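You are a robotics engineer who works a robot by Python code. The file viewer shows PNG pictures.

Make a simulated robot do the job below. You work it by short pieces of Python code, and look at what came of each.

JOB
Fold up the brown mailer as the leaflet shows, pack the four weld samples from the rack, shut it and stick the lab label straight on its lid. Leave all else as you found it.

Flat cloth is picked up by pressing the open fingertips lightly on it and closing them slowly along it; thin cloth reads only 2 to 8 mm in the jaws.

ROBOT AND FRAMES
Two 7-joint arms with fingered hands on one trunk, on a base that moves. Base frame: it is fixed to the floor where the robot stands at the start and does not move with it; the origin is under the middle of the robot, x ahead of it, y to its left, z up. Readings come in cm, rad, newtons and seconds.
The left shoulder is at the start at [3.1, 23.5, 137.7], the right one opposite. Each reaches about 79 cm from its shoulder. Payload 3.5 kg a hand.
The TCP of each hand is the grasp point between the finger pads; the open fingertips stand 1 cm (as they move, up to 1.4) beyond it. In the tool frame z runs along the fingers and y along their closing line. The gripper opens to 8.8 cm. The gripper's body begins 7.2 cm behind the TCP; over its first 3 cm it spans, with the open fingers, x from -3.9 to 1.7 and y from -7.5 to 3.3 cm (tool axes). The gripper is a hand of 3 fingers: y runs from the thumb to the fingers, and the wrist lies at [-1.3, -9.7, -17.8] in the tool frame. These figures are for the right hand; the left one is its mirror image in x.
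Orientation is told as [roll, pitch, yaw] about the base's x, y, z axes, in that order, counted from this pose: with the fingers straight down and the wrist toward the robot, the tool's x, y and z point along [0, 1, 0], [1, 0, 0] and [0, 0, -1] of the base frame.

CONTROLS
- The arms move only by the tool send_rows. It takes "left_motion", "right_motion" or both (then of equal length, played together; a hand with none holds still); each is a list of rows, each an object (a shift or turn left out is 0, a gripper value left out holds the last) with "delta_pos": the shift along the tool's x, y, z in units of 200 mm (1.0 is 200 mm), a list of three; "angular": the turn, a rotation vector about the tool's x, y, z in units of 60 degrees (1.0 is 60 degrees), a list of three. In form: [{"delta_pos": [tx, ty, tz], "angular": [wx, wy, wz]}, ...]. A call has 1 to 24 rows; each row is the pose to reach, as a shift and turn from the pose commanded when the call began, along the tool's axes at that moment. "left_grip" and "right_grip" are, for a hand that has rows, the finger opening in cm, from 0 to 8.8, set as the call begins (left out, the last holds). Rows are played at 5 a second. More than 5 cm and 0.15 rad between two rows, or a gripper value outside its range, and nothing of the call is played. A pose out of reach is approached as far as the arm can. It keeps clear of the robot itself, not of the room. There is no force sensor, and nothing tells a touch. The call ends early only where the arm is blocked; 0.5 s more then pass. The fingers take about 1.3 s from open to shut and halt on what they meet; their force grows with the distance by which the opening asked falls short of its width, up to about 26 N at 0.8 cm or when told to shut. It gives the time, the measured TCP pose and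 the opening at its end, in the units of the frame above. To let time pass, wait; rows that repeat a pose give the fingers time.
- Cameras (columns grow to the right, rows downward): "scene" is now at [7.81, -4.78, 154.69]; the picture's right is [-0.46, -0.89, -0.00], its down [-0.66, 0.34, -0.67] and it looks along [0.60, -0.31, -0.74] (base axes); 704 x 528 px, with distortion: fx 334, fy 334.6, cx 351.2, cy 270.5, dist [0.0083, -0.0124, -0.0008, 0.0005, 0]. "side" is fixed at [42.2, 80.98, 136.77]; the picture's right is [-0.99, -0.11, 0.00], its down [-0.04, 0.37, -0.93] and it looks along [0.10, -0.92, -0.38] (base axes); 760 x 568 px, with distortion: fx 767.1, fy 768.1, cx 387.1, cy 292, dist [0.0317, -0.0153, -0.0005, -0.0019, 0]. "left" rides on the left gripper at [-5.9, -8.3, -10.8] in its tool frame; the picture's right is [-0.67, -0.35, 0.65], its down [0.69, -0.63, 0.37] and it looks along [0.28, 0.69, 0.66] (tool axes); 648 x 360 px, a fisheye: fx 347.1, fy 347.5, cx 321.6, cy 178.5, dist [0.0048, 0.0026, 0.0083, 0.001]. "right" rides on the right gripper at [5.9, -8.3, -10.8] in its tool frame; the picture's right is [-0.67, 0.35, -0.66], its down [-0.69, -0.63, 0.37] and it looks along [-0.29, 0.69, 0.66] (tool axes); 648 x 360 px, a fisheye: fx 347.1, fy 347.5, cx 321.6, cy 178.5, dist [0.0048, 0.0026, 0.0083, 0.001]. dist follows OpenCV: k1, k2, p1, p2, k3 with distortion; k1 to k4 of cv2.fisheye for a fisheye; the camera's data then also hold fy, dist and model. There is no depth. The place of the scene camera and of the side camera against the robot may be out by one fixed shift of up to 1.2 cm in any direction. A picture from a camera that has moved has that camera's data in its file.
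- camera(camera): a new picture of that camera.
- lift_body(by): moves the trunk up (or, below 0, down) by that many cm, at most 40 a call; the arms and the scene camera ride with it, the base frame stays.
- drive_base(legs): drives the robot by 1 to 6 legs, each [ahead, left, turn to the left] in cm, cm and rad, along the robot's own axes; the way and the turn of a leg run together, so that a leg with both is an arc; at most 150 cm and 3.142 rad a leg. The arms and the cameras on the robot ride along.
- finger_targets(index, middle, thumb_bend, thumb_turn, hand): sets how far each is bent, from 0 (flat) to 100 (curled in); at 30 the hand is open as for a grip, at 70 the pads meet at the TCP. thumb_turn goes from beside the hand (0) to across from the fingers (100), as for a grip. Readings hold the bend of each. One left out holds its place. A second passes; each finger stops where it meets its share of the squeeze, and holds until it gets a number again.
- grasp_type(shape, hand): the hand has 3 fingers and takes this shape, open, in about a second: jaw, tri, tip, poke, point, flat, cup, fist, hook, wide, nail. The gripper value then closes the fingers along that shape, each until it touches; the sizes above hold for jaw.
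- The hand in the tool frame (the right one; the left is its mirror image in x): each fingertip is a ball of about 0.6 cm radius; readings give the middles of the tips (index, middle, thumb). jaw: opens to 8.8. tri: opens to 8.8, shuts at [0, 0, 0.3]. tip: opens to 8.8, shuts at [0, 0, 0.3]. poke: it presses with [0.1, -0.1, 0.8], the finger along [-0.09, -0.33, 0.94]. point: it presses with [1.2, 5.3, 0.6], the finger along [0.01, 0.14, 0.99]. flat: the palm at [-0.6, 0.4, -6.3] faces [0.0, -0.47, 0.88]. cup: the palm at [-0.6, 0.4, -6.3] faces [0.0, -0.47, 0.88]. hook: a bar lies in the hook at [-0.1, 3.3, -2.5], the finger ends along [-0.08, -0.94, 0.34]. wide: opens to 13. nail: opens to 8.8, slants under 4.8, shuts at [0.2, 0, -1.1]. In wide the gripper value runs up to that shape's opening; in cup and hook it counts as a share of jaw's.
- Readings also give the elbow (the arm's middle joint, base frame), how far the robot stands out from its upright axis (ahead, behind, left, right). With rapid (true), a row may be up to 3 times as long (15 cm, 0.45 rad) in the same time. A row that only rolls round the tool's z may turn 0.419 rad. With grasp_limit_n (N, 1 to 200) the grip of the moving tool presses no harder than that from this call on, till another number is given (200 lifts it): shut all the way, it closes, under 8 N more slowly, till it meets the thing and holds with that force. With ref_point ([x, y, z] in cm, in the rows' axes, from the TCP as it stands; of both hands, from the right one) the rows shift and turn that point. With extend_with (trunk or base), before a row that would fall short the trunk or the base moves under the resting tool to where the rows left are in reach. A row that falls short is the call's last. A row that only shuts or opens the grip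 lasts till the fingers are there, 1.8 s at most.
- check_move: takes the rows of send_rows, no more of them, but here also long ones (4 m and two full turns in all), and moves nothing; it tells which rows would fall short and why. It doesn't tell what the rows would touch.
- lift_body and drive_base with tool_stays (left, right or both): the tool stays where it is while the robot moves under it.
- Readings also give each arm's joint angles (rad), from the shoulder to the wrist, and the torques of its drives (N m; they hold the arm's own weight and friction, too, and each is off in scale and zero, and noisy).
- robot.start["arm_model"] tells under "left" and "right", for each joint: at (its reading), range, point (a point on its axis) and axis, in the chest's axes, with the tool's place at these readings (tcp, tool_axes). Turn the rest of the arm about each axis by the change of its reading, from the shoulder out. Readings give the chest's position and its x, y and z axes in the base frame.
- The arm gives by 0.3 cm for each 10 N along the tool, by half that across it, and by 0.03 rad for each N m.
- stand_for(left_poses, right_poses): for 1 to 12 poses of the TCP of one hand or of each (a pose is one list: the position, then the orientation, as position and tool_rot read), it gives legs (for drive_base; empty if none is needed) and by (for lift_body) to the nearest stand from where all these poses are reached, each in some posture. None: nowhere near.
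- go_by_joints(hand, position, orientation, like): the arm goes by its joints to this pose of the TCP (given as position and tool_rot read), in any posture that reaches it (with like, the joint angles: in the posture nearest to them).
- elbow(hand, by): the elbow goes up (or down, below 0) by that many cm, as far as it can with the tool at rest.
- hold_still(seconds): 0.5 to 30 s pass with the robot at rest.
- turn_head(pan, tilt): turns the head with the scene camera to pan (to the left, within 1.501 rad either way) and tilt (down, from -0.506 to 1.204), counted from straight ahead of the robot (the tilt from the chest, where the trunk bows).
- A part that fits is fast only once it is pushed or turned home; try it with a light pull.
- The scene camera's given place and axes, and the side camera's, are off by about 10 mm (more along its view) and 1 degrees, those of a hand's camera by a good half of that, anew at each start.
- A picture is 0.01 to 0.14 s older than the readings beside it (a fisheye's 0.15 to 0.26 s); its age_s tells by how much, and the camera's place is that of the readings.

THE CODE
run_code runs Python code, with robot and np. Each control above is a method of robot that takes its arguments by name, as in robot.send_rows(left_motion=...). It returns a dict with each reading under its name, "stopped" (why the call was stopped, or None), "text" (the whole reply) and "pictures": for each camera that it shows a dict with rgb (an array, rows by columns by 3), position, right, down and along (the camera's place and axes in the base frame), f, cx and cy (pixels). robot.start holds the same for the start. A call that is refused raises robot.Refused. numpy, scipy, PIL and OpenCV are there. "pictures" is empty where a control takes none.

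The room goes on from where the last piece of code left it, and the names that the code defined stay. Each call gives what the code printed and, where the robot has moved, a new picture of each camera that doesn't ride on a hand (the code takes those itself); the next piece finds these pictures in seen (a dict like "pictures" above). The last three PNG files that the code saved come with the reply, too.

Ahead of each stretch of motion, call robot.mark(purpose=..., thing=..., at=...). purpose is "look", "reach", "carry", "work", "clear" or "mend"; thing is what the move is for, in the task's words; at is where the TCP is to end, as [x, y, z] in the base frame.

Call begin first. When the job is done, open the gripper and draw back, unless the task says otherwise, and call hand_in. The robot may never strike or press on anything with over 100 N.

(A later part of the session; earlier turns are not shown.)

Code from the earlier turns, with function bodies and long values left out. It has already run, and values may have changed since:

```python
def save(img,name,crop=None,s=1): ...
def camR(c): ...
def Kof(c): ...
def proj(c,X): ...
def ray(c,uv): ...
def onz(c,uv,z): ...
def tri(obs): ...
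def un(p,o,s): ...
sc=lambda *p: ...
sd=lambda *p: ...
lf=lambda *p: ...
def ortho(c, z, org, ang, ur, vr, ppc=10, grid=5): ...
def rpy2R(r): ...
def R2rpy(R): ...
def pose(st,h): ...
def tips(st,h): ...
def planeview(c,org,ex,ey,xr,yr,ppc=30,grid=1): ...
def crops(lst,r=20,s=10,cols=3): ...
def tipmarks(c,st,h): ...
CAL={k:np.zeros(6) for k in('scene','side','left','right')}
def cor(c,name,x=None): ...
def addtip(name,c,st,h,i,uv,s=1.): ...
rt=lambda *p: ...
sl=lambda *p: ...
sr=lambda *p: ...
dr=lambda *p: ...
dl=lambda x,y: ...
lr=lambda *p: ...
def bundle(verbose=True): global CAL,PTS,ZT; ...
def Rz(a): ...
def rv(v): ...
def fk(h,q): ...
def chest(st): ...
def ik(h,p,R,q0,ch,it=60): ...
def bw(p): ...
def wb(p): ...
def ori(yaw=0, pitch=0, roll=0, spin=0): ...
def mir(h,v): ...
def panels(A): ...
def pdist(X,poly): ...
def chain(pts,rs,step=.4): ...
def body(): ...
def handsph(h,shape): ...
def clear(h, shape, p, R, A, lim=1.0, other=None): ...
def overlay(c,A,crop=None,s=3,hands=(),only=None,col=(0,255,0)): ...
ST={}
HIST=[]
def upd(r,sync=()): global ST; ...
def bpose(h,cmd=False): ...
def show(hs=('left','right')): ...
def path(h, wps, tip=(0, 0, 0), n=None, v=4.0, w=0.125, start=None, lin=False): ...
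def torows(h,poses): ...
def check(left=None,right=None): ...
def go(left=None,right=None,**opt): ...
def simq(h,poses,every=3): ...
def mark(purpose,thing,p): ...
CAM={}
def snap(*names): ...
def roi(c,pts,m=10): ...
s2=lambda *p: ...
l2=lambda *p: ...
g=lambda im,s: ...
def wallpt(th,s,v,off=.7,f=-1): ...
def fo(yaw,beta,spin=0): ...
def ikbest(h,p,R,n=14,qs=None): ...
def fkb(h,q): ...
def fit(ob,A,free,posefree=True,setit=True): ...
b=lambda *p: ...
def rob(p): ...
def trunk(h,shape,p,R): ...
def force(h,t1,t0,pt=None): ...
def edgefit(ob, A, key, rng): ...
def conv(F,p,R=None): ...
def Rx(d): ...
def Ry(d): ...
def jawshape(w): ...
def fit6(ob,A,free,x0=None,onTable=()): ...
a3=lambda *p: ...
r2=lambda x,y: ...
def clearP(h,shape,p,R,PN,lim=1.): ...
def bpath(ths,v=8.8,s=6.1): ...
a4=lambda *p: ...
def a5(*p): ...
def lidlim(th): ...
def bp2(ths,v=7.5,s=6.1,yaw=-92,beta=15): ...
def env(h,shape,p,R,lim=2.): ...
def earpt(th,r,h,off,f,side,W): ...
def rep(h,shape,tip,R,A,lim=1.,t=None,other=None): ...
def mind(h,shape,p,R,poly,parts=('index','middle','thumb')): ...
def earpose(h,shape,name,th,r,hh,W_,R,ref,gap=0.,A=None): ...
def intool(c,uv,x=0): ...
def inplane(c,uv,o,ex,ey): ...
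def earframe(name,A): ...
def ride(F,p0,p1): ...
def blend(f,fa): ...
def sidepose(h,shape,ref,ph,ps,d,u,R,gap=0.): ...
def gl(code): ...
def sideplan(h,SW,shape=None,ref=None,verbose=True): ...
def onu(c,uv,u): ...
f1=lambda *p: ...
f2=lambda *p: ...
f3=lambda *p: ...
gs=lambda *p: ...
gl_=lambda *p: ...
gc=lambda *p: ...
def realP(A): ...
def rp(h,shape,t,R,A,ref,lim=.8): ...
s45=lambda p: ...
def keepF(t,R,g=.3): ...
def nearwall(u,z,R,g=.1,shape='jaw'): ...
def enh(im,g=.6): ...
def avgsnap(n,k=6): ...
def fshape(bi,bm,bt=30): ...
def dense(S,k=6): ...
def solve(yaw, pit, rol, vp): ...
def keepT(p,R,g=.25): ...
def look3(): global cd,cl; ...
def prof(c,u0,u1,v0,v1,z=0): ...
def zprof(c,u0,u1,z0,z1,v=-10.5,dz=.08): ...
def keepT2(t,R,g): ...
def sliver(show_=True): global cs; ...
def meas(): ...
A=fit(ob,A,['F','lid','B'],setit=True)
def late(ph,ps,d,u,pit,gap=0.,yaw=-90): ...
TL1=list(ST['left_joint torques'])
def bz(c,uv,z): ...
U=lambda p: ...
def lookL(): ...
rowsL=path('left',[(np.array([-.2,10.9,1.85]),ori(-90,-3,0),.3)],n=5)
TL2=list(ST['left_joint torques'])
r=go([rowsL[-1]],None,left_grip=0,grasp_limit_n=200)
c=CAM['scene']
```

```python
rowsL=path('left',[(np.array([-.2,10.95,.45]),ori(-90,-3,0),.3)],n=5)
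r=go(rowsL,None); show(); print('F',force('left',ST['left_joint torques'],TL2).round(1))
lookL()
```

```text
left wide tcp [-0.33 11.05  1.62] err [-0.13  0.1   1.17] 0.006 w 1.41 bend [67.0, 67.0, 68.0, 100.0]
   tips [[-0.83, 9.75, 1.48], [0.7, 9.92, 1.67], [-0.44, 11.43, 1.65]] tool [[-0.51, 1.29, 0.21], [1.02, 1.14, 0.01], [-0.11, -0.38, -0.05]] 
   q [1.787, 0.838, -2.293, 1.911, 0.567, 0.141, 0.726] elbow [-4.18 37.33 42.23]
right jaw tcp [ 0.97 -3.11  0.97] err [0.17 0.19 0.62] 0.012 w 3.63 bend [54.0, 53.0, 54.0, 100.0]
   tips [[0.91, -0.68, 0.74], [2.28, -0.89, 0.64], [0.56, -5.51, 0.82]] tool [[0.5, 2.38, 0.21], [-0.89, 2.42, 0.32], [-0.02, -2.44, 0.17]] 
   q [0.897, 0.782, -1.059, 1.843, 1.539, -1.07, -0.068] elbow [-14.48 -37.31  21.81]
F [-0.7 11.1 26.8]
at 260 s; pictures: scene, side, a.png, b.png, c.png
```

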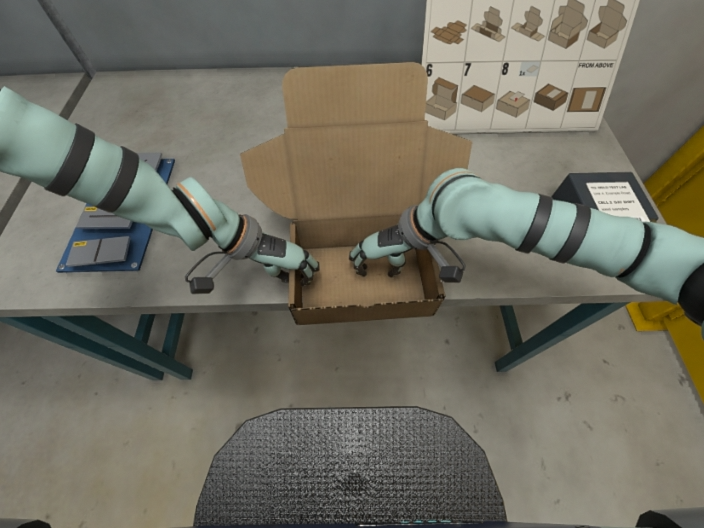

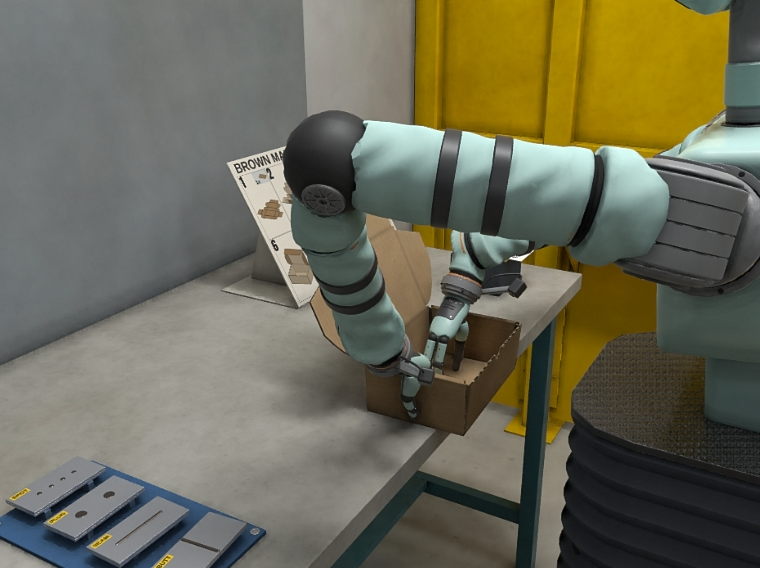

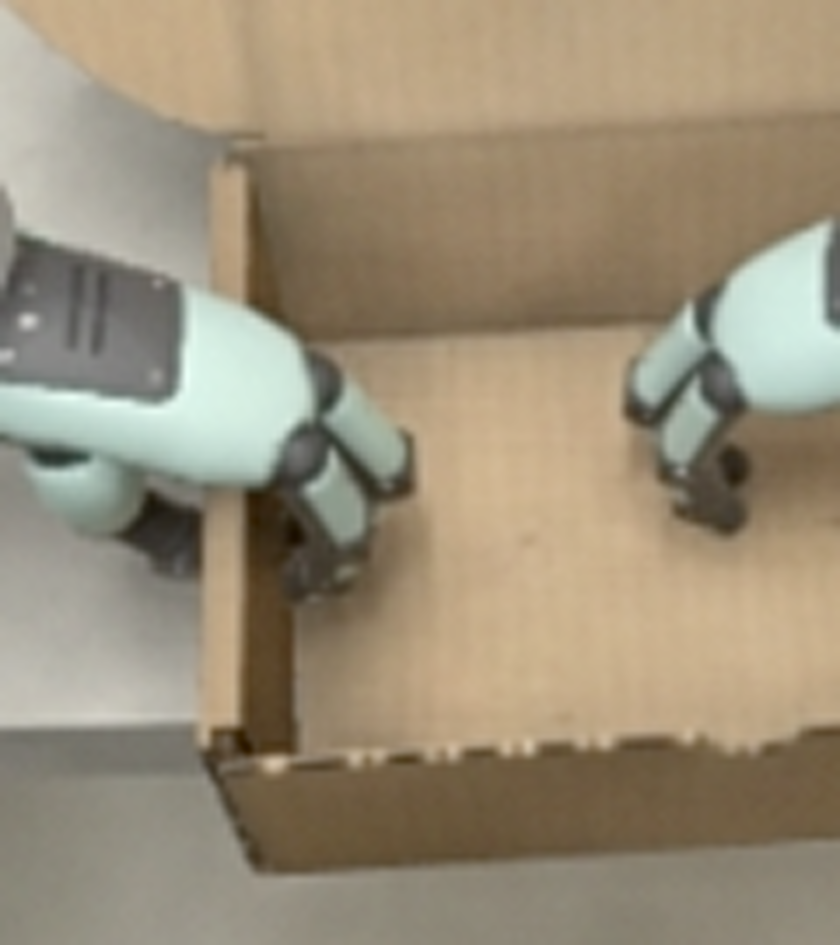

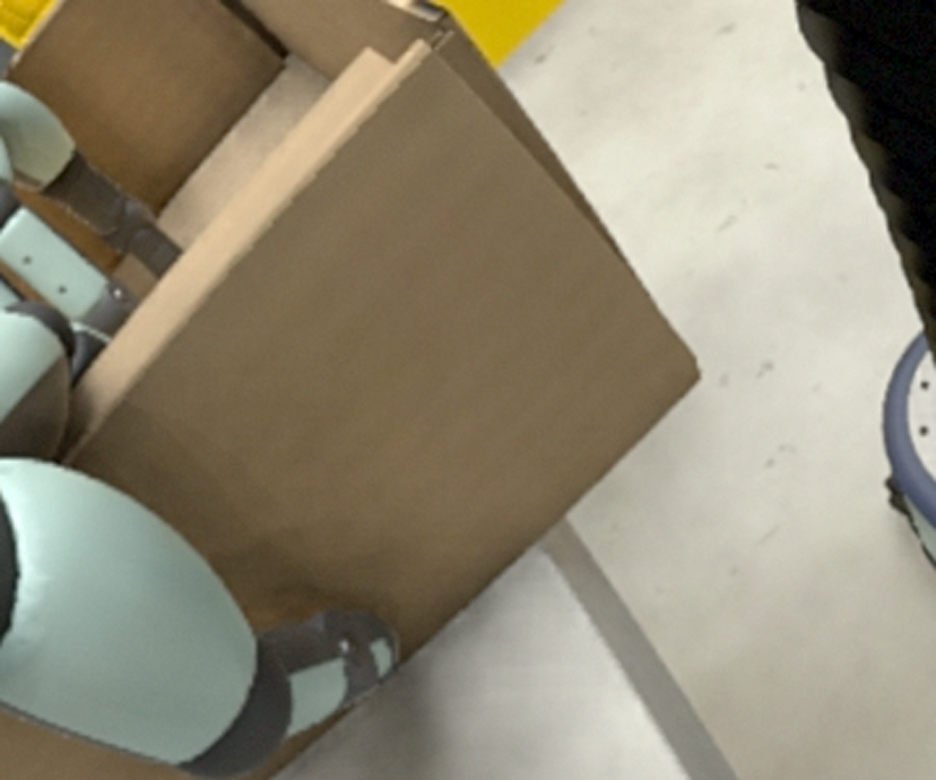

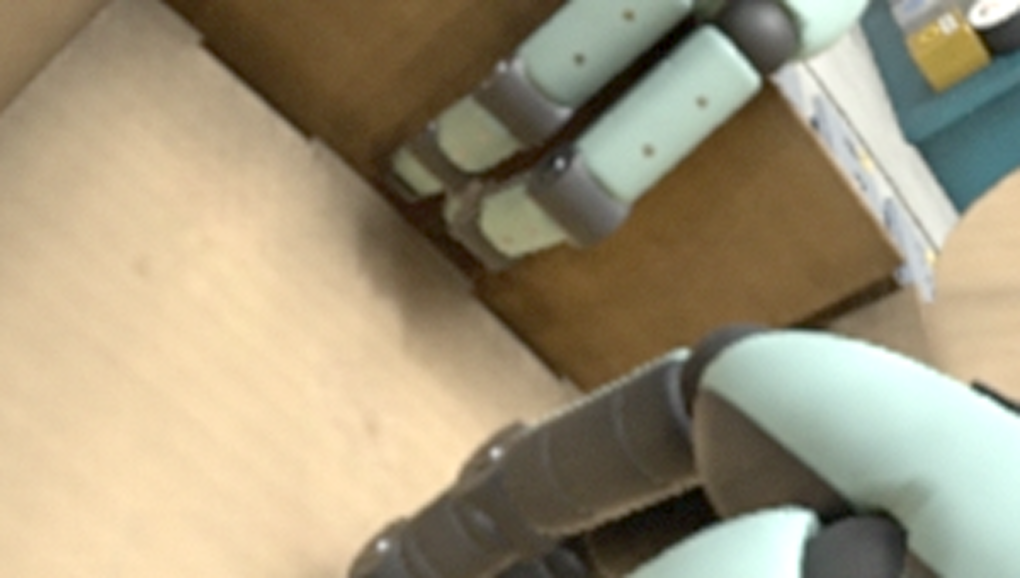

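```python
avgsnap('right',8); avgsnap('scene',8); avgsnap('left',4)
save(enh(CAM['right']['rgb'],.55),'a.png',(260,0,420,125),7)
save(enh(CAM['scene']['rgb'],.6),'b.png',(280,270,330,330),16)
save(enh(CAM['scene']['rgb'],.6),'c.png',(280,205,330,265),16)
```

```text
at 260 s; pictures: a.png, b.png, c.png
```

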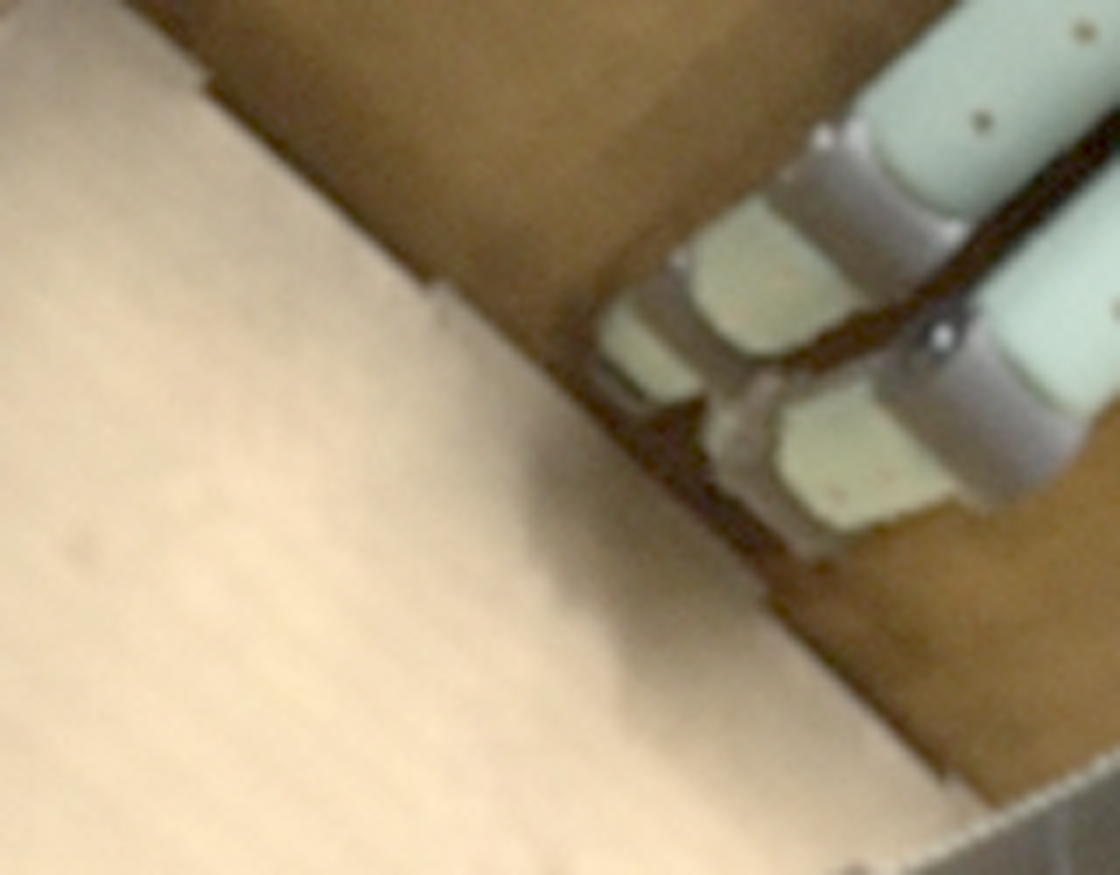

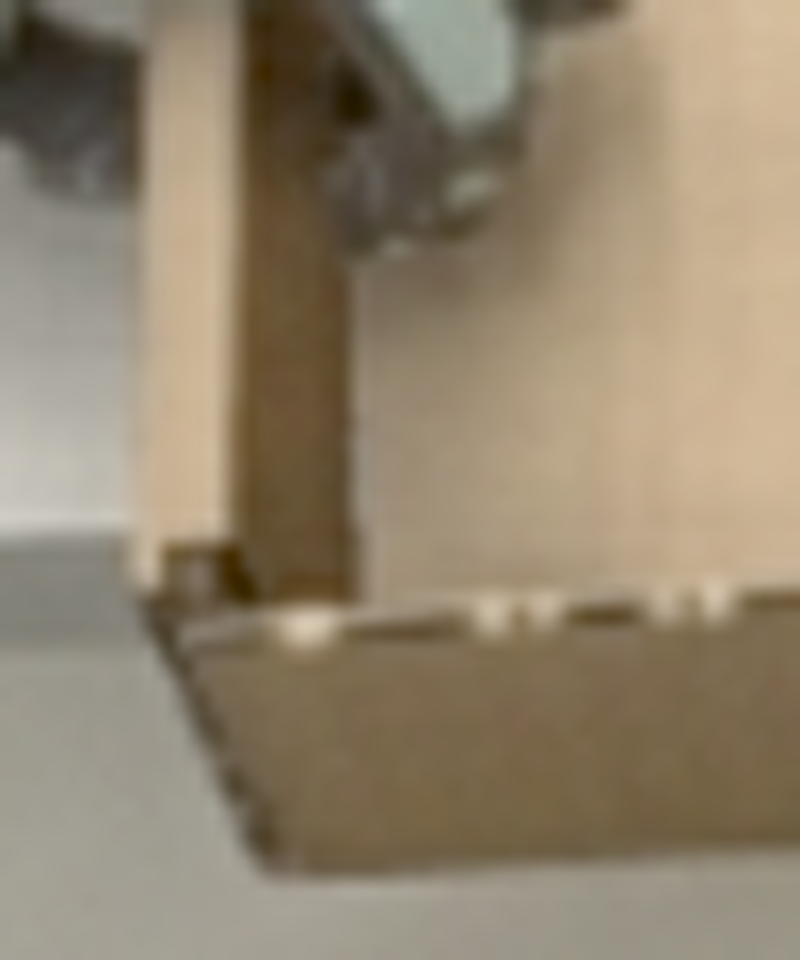

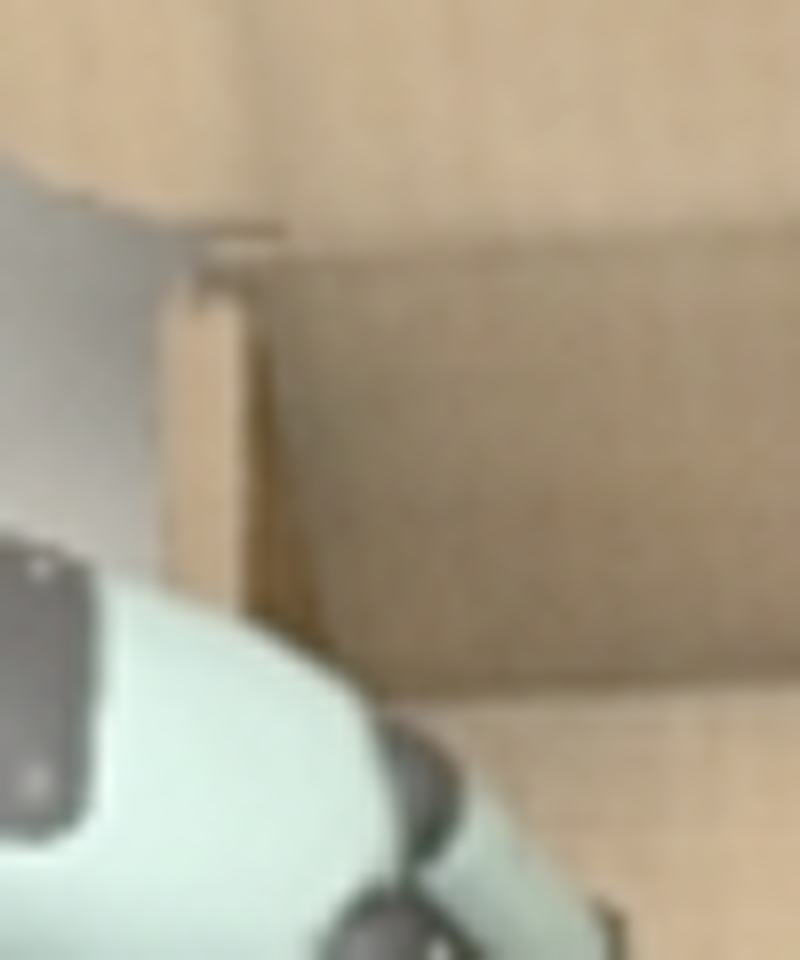

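```python
R_prev=CAM['right']['rgb'].copy(); L_prev=CAM['left']['rgb'].copy()
rowsL=path('left',[(np.array([-.2,10.95,.1]),ori(-90,-3,0),.1)],n=5)
r=go(rowsL,None,left_grip=0,grasp_limit_n=6); show(('left',)); print('F',force('left',ST['left_joint torques'],TL2).round(1))
def lookL2():
    avgsnap('right',6); avgsnap('scene',4); avgsnap('left',3)
    save(enh(CAM['right']['rgb'],.55),'a.png',(260,0,420,125),7)
    save(enh(CAM['scene']['rgb'],.7),'b.png',(260,200,380,335),7)
    save(enh(CAM['left']['rgb'],.7),'c.png',(200,0,560,300),2.6)
lookL2()
```

```text
left wide tcp [-0.25 10.77  0.95] err [-0.05 -0.18  0.85] 0.003 w 1.51 bend [65.0, 62.0, 66.0, 100.0]
   tips [[-0.71, 9.44, 0.75], [0.67, 9.21, 0.87], [-0.32, 11.56, 0.71]] tool [[-0.46, 1.32, 0.27], [0.92, 1.56, 0.16], [-0.07, -0.8, 0.2]] 
   q [1.77, 0.827, -2.285, 1.902, 0.569, 0.127, 0.726] elbow [-4.32 36.91 42.13]
F [-0.2  5.  21.6]
at 262 s; pictures: scene, side, a.png, b.png, c.png
```

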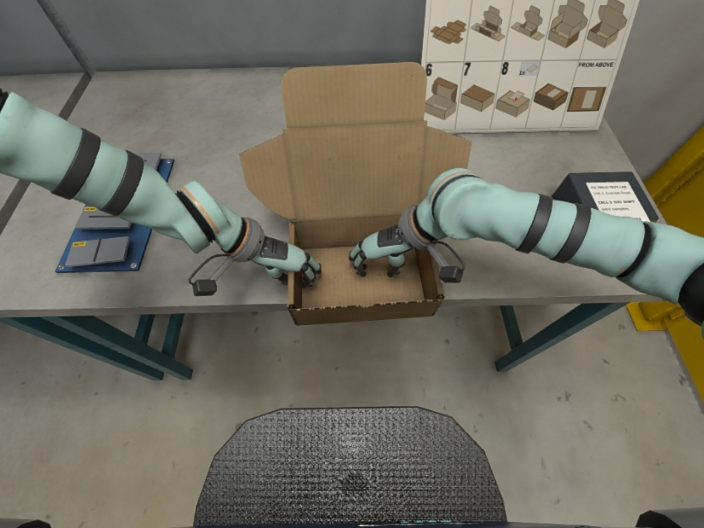

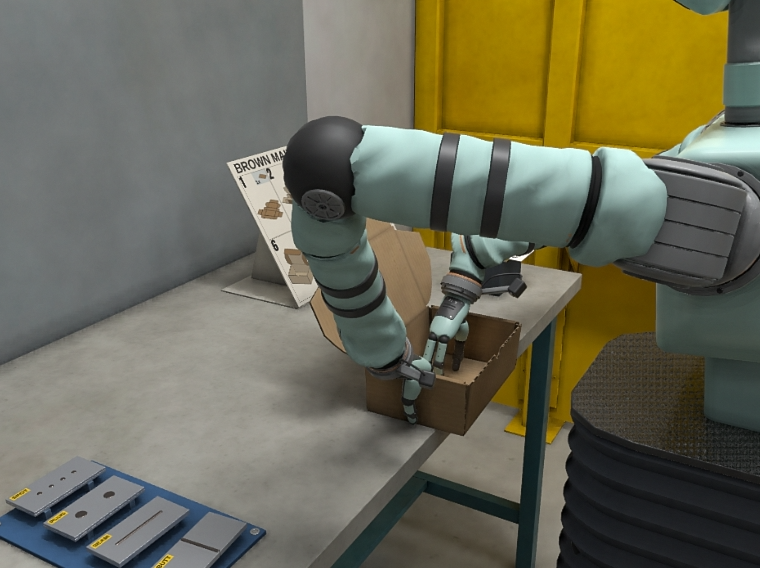

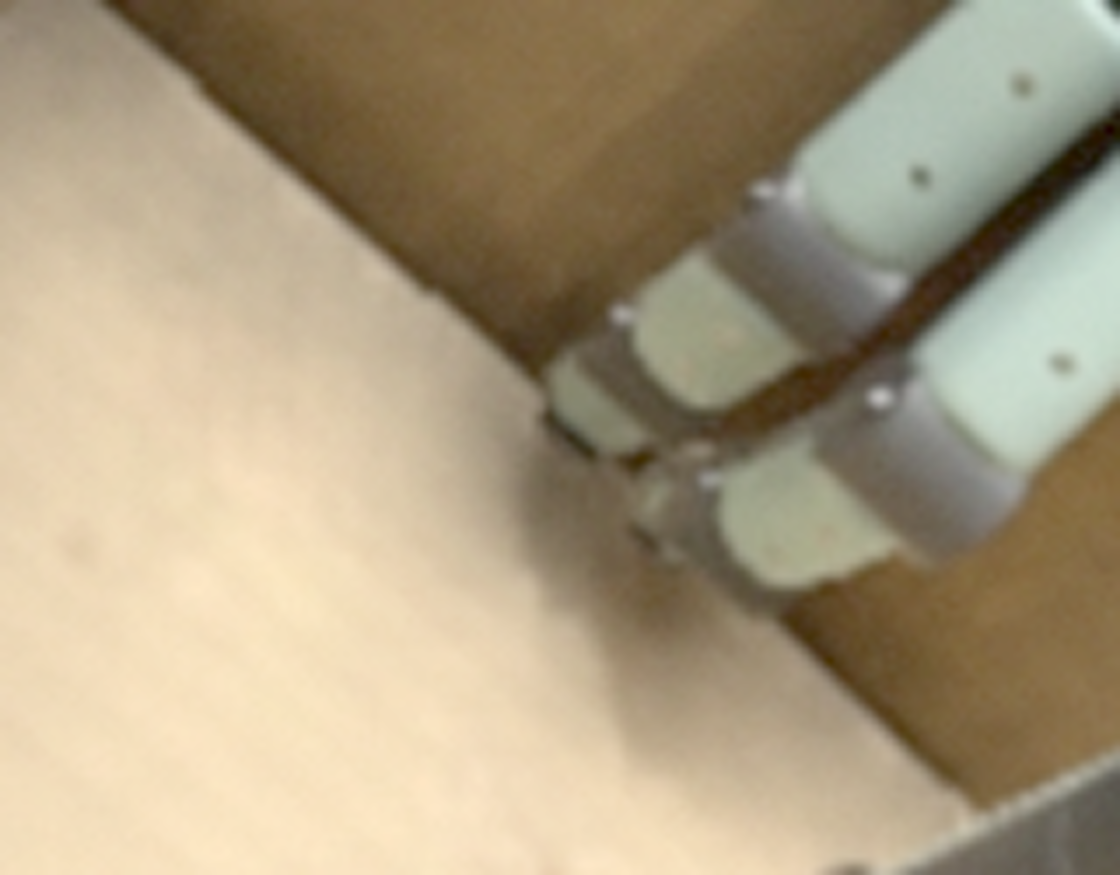

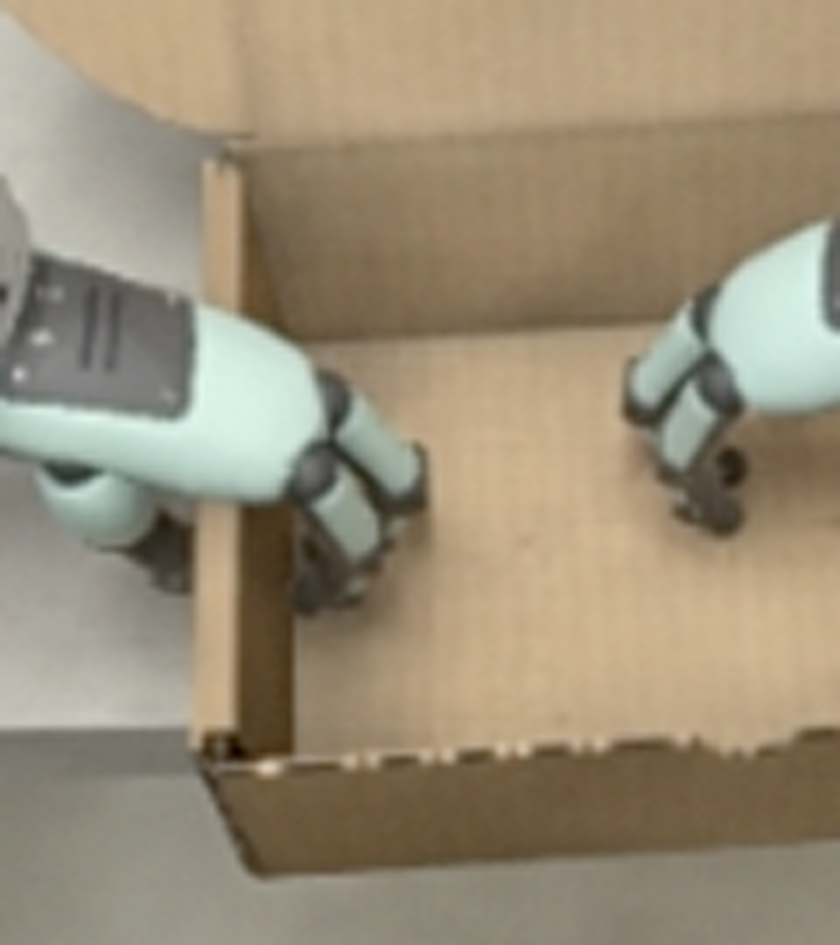

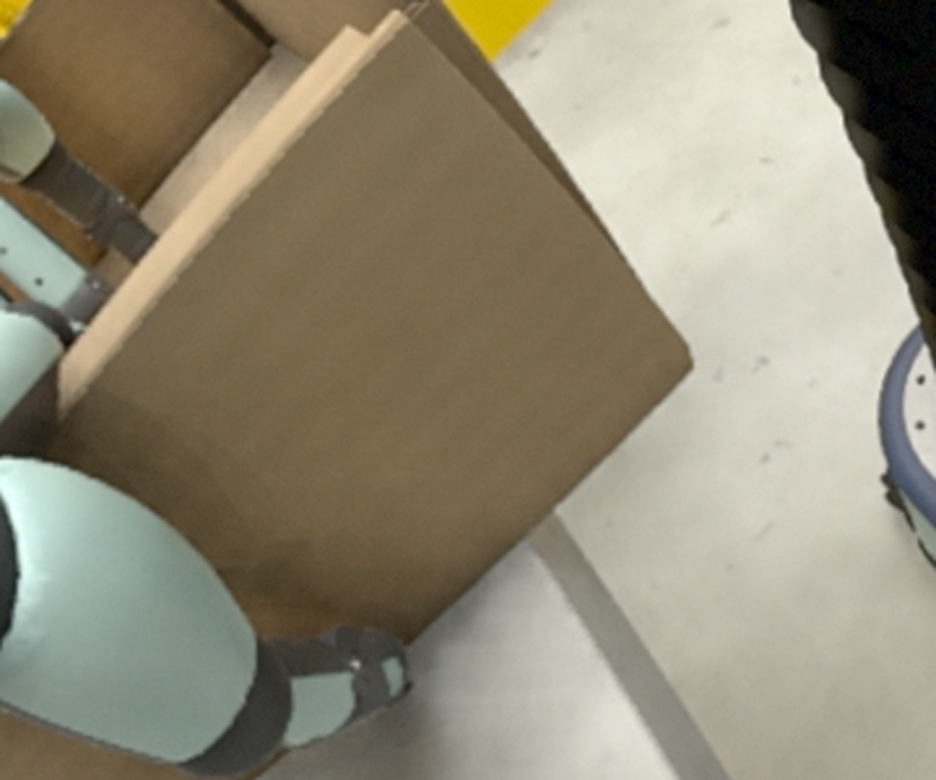

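```python
rowsL=path('left',[(np.array([-.2,11.05,-.3]),ori(-90,-3,0),.2)],n=2)
r=go(rowsL,None); show(('left',)); print('F',force('left',ST['left_joint torques'],TL2).round(1))
lookL2()
```

```text
left wide tcp [-0.34 10.85  0.87] err [-0.14 -0.2   1.17] 0.006 w 1.62 bend [64.0, 61.0, 65.0, 100.0]
   tips [[-0.77, 9.39, 0.71], [0.49, 9.17, 0.78], [-0.41, 11.64, 0.63]] tool [[-0.44, 1.45, 0.23], [0.82, 1.67, 0.17], [-0.07, -0.8, 0.2]] 
   q [1.766, 0.826, -2.285, 1.899, 0.567, 0.126, 0.724] elbow [-4.5  37.12 41.42]
F [ 0.4  2.  26.1]
at 264 s; pictures: scene, side, a.png, b.png, c.png
```

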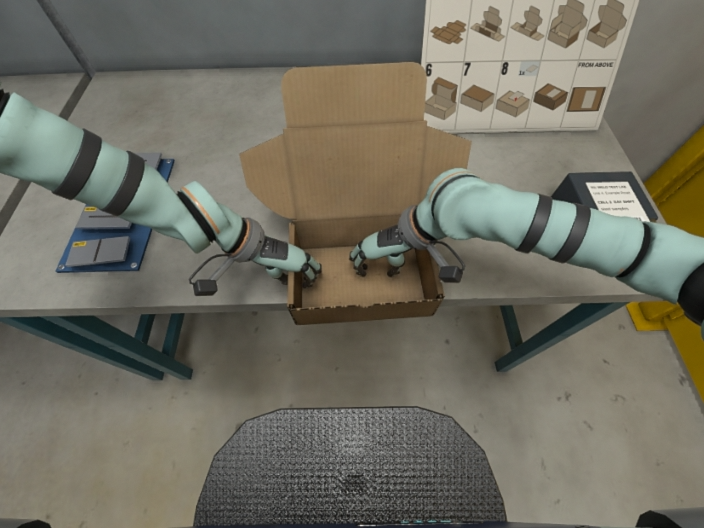

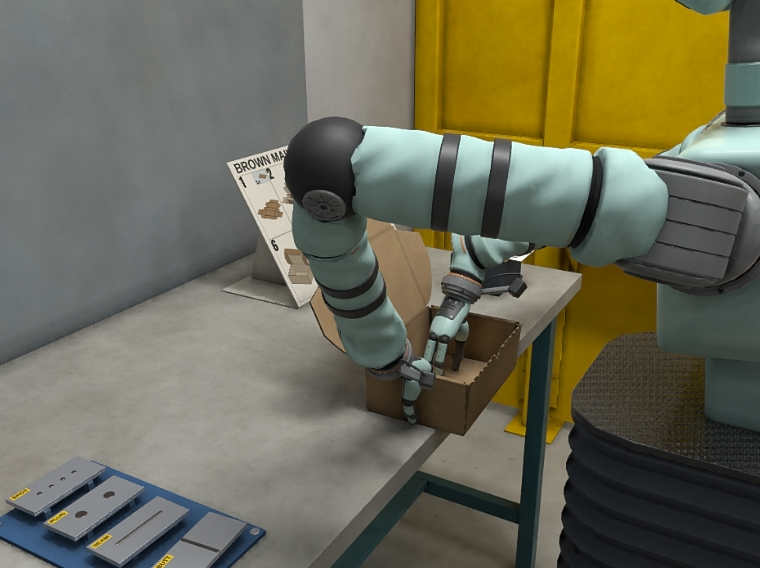

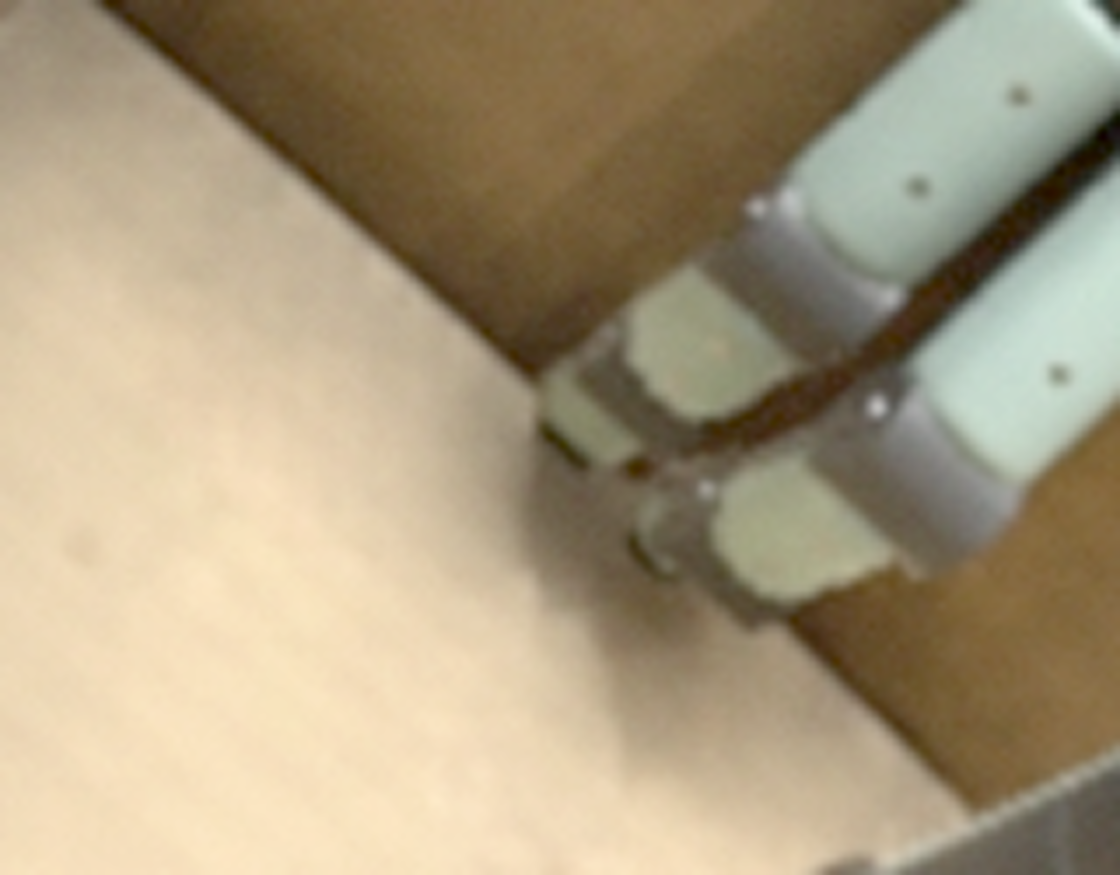

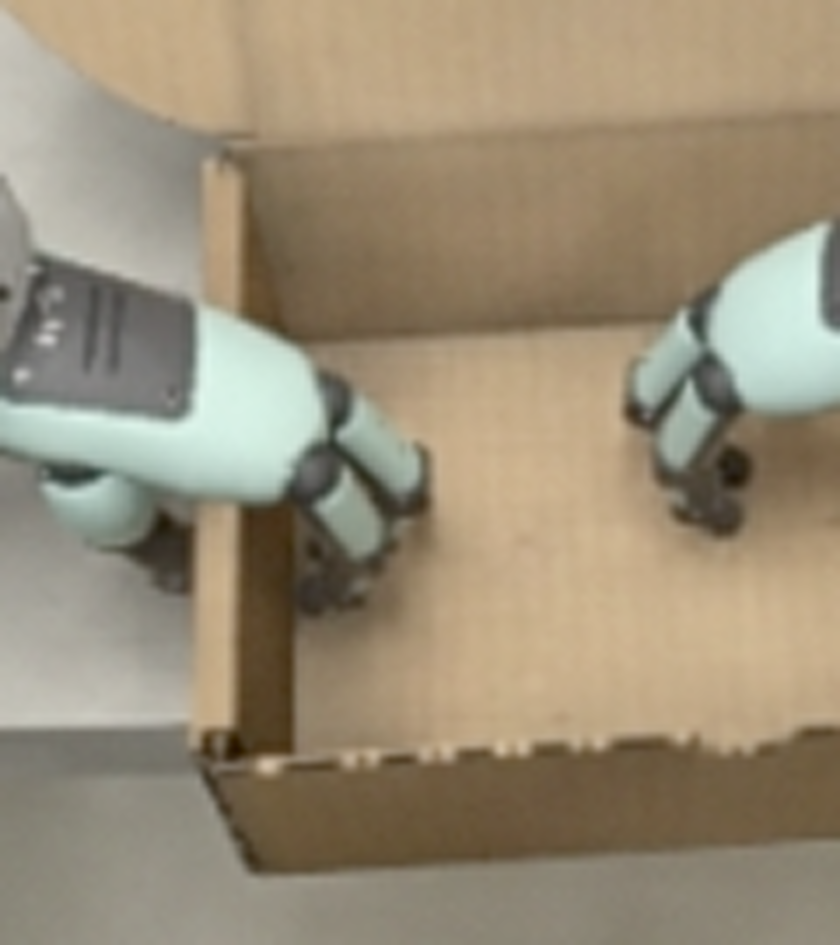

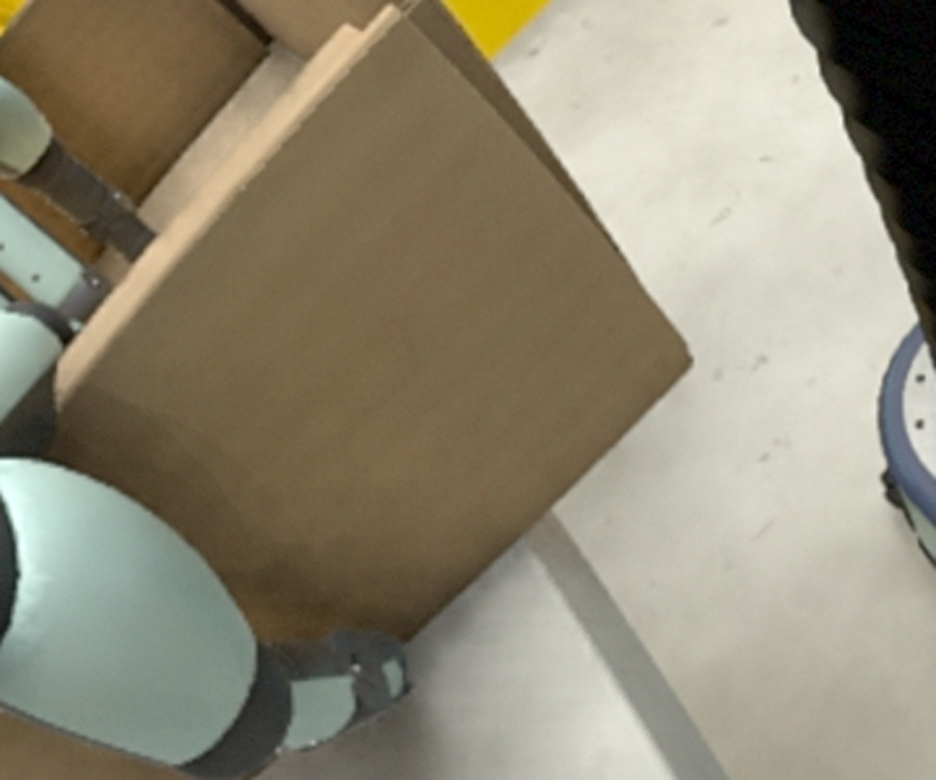

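```python
pR,RR=bpose('right',True); pL,RL=bpose('left',True)
l0=np.array([-.3,10.85,.75]); r0=np.array([.8,-3.2,1.35])
rowsL=[((pL+l0)/2,RL),(l0,RL)]; rowsR=[((pR+r0)/2,RR),(r0,RR)]
for s in (.05,.18,.38,.62,.82,.95,1.):
    rowsL.append((l0+[6*s,0,0],RL)); rowsR.append((r0+[6*s,0,0],RR))
check(rowsL,rowsR)
mark('carry','mailer',list(rowsL[-1][0]))
r=go(rowsL,rowsR); show(); print('F',force('left',ST['left_joint torques'],TL2).round(1))
snap('scene','side','right')
save(enh(CAM['right']['rgb'],.55),'a.png',(260,0,420,125),6)
```

```text
check n=9: every row is in reach
left fingertips at the last pose, as now bent (base frame): [[52.2, -16.1, 81.0], [53.4, -16.8, 81.0], [53.4, -14.2, 80.9]]
right fingertips at the last pose, as now bent (base frame): [[50.2, -26.2, 81.3], [51.3, -27.0, 81.4], [48.2, -30.5, 81.6]]
left wide tcp [ 5.55 10.67  0.93] err [-0.15 -0.18  0.18] 0.003 w 1.59 bend [64.0, 61.0, 65.0, 100.0]
   tips [[5.11, 9.2, 0.77], [6.37, 8.99, 0.85], [5.55, 11.27, 0.66]] tool [[-0.44, 1.45, 0.23], [0.82, 1.67, 0.17], [0.0, -0.62, 0.24]] 
   q [1.834, 0.705, -2.389, 1.663, 0.506, 0.375, 0.77] elbow [-3.65 33.43 42.6 ]
right jaw tcp [ 6.92 -3.15  1.44] err [0.12 0.05 0.09] 0.003 w 3.47 bend [54.0, 54.0, 54.0, 100.0]
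   tips [[6.8, -0.76, 1.14], [8.28, -1.1, 1.09], [6.49, -5.45, 1.33]] tool [[0.54, 2.33, 0.26], [-0.98, 2.26, 0.31], [0.02, -2.34, 0.15]] 
   q [0.993, 0.705, -1.04, 1.607, 1.696, -1.112, -0.223] elbow [-11.95 -34.49  22.59]
F [-3.8  0.7  0.5]
at 268 s; pictures: scene, side, a.png
```

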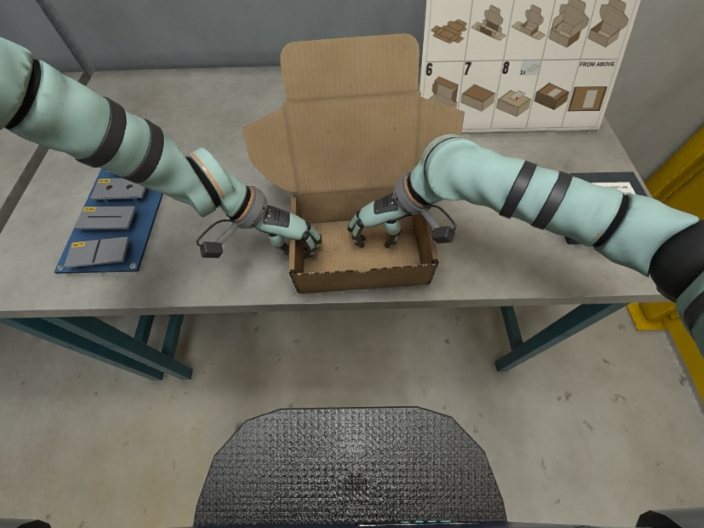

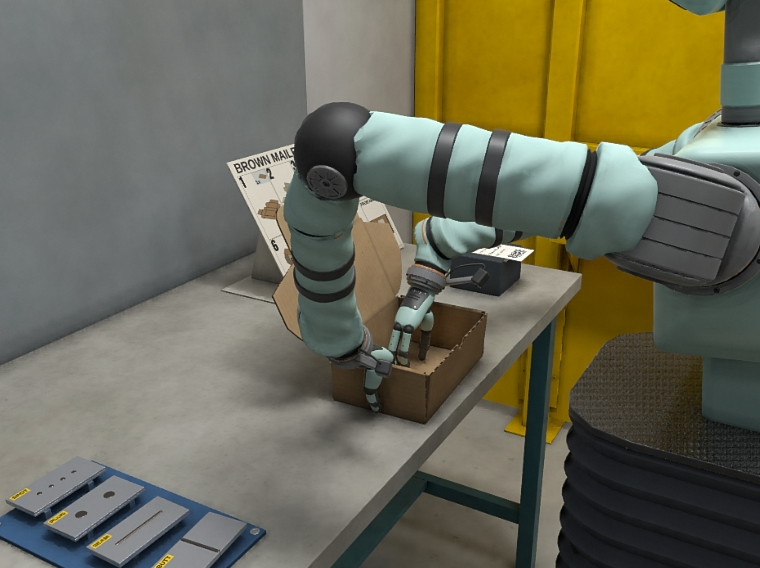

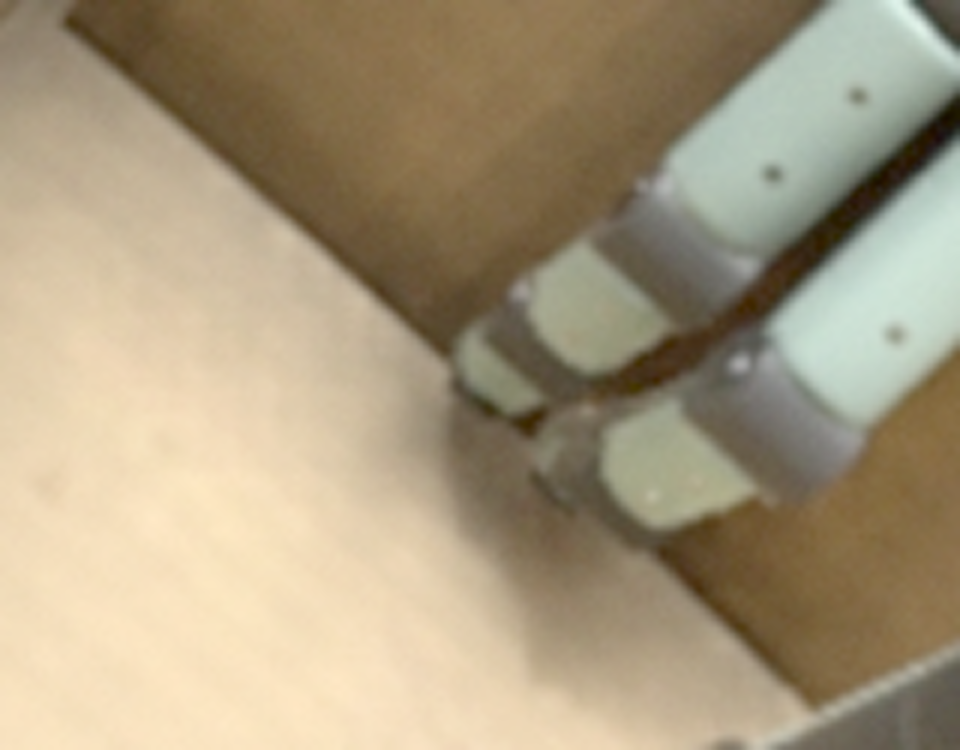

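```python
print(type(HIST),len(HIST)); 
h=HIST[-1] if isinstance(HIST,list) else None
print(type(h), list(h.keys())[:10] if isinstance(h,dict) else (len(h),[type(x) for x in h]) if h is not None else list(HIST.keys())[:10])
avgsnap('side',8); avgsnap('scene',8)
save(CAM['side']['rgb'],'a.png',(0,440,290,568),4)
save(CAM['scene']['rgb'],'b.png',(45,140,190,285),7)
print(CAL if len(str(CAL))<1500 else type(CAL))
```

```text
<class 'list'> 92
<class 'dict'> ['stopped', 'text', 'clock', 'left_position', 'left_tool_rot', 'left_gripper_width', 'left_shape', 'left_bend', 'left_fingertips', 'left_joint angles']
{'scene': array([ 0.2 ,  0.5 , -0.02,  0.01,  0.01,  0.02]), 'side': array([ 1.39, -0.59, -0.08,  0.  , -0.01,  0.  ]), 'left': array([-0.48, -0.16, -0.51, -0.  ,  0.01,  0.01]), 'right': array([-0.33,  0.61, -0.07,  0.  , -0.01, -0.01])}
at 268 s; pictures: a.png, b.png
```

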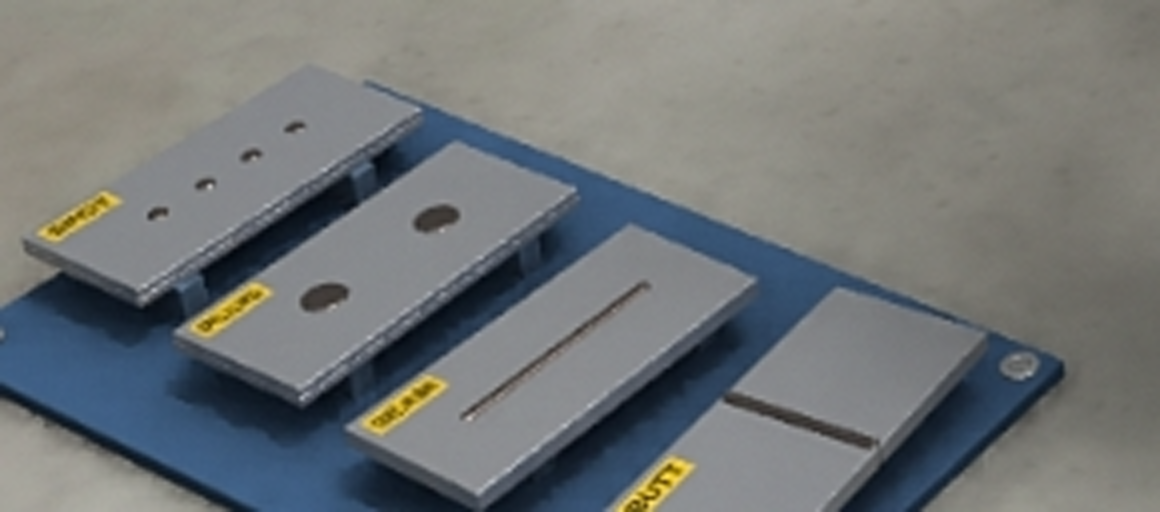

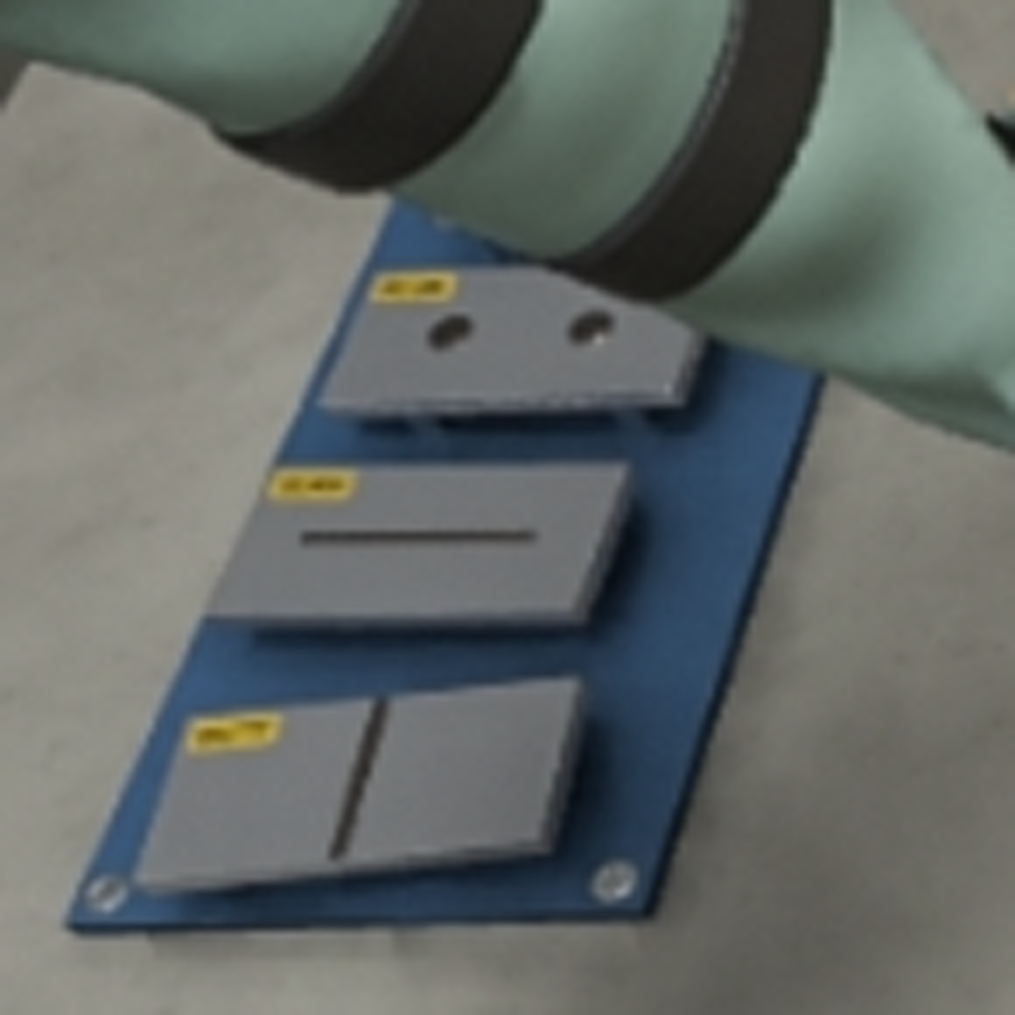

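```python
sc,sd=CAM['scene'],CAM['side']
S=lambda p:un(p,(45,140),7); D=lambda p:un(p,(0,440),4)
obs={'SEAM':{'LF':((275,466),(346,428)),'RF':((630,463),(632,224)),'RN':((577,612),(757,279)),'LN':((203,616),(479,497))},
'PLUG':{'LF':((380,270),(174,336)),'RF':(None,(457,141)),'RN':((672,396),(578,189)),'LN':((318,402),(302,393))},
'SPOT':{'LF':(None,(23,239)),'RF':(None,(310,65)),'RN':(None,(422,110)),'LN':(None,(140,294))},
'BUTT':{'LF':((186,717),None),'RF':((581,675),(840,288)),'RN':((540,845),(987,334)),'LN':((135,886),None)}}
for n,o in obs.items():
    for k,(a,b) in o.items():
        s=n+' '+k
        if a and b:
            t=tri([(sc,S(a)),(sd,D(b))]); s+=' tri '+str(np.round(wb(t[0] if isinstance(t,tuple) else t),2))
        if a: s+=' sc '+str(bz(sc,S(a),2.25).round(2))
        if b: s+=' sd '+str(bz(sd,D(b),2.25).round(2))
        print(s)
for n,a,b in [('rack RN',(648,912),(1062,362)),('bolt',(614,880),(1019,365))]:
    t=tri([(sc,S(a)),(sd,D(b))]); print(n,wb(t[0] if isinstance(t,tuple) else t).round(2))
print('pictures' in HIST[-1], [ (round(h['clock']),list(h.get('pictures',{}).keys())) for h in HIST[-12:]])
```

```text
SEAM LF tri [18.4  52.25  2.09] sc [[18.3  52.11  2.25]] sd [[18.18 52.4   2.25]]
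SEAM RF tri [17.83 42.34  2.13] sc [[17.78 42.27  2.25]] sd [[17.64 42.48  2.25]]
SEAM RN tri [12.94 42.59  2.03] sc [[12.74 42.4   2.25]] sd [[12.75 42.79  2.25]]
SEAM LN tri [13.37 52.56  2.05] sc [[13.24 52.38  2.25]] sd [[13.14 52.73  2.25]]
PLUG LF tri [25.67 51.6   2.  ] sc [[25.52 51.42  2.25]] sd [[25.25 51.84  2.25]]
PLUG RF sd [[25.18 41.78  2.25]]
PLUG RN tri [20.32 41.83  2.12] sc [[20.14 41.7   2.25]] sd [[20.23 41.93  2.25]]
PLUG LN tri [20.61 51.75  2.07] sc [[20.55 51.64  2.25]] sd [[20.29 51.94  2.25]]
SPOT LF sd [[32.62 50.81  2.25]]
SPOT RF sd [[32.29 40.9   2.25]]
SPOT RN sd [[27.34 41.09  2.25]]
SPOT LN sd [[27.58 51.02  2.25]]
BUTT LF sc [[ 9.99 51.72  2.25]]
BUTT RF tri [10.69 41.84  2.09] sc [[10.69 41.76  2.25]] sd [[10.42 42.05  2.25]]
BUTT RN tri [ 5.68 41.6   2.05] sc [[ 5.52 41.43  2.25]] sd [[ 5.55 41.78  2.25]]
BUTT LN sc [[ 4.93 51.27  2.25]]
rack RN [ 4.68 39.73  0.15]
bolt [ 5.49 40.63  0.42]
False [(241, []), (246, []), (250, []), (253, []), (254, []), (255, []), (257, []), (259, []), (260, []), (262, []), (263, []), (268, [])]
at 268 s; pictures: none, as the robot has not moved
```

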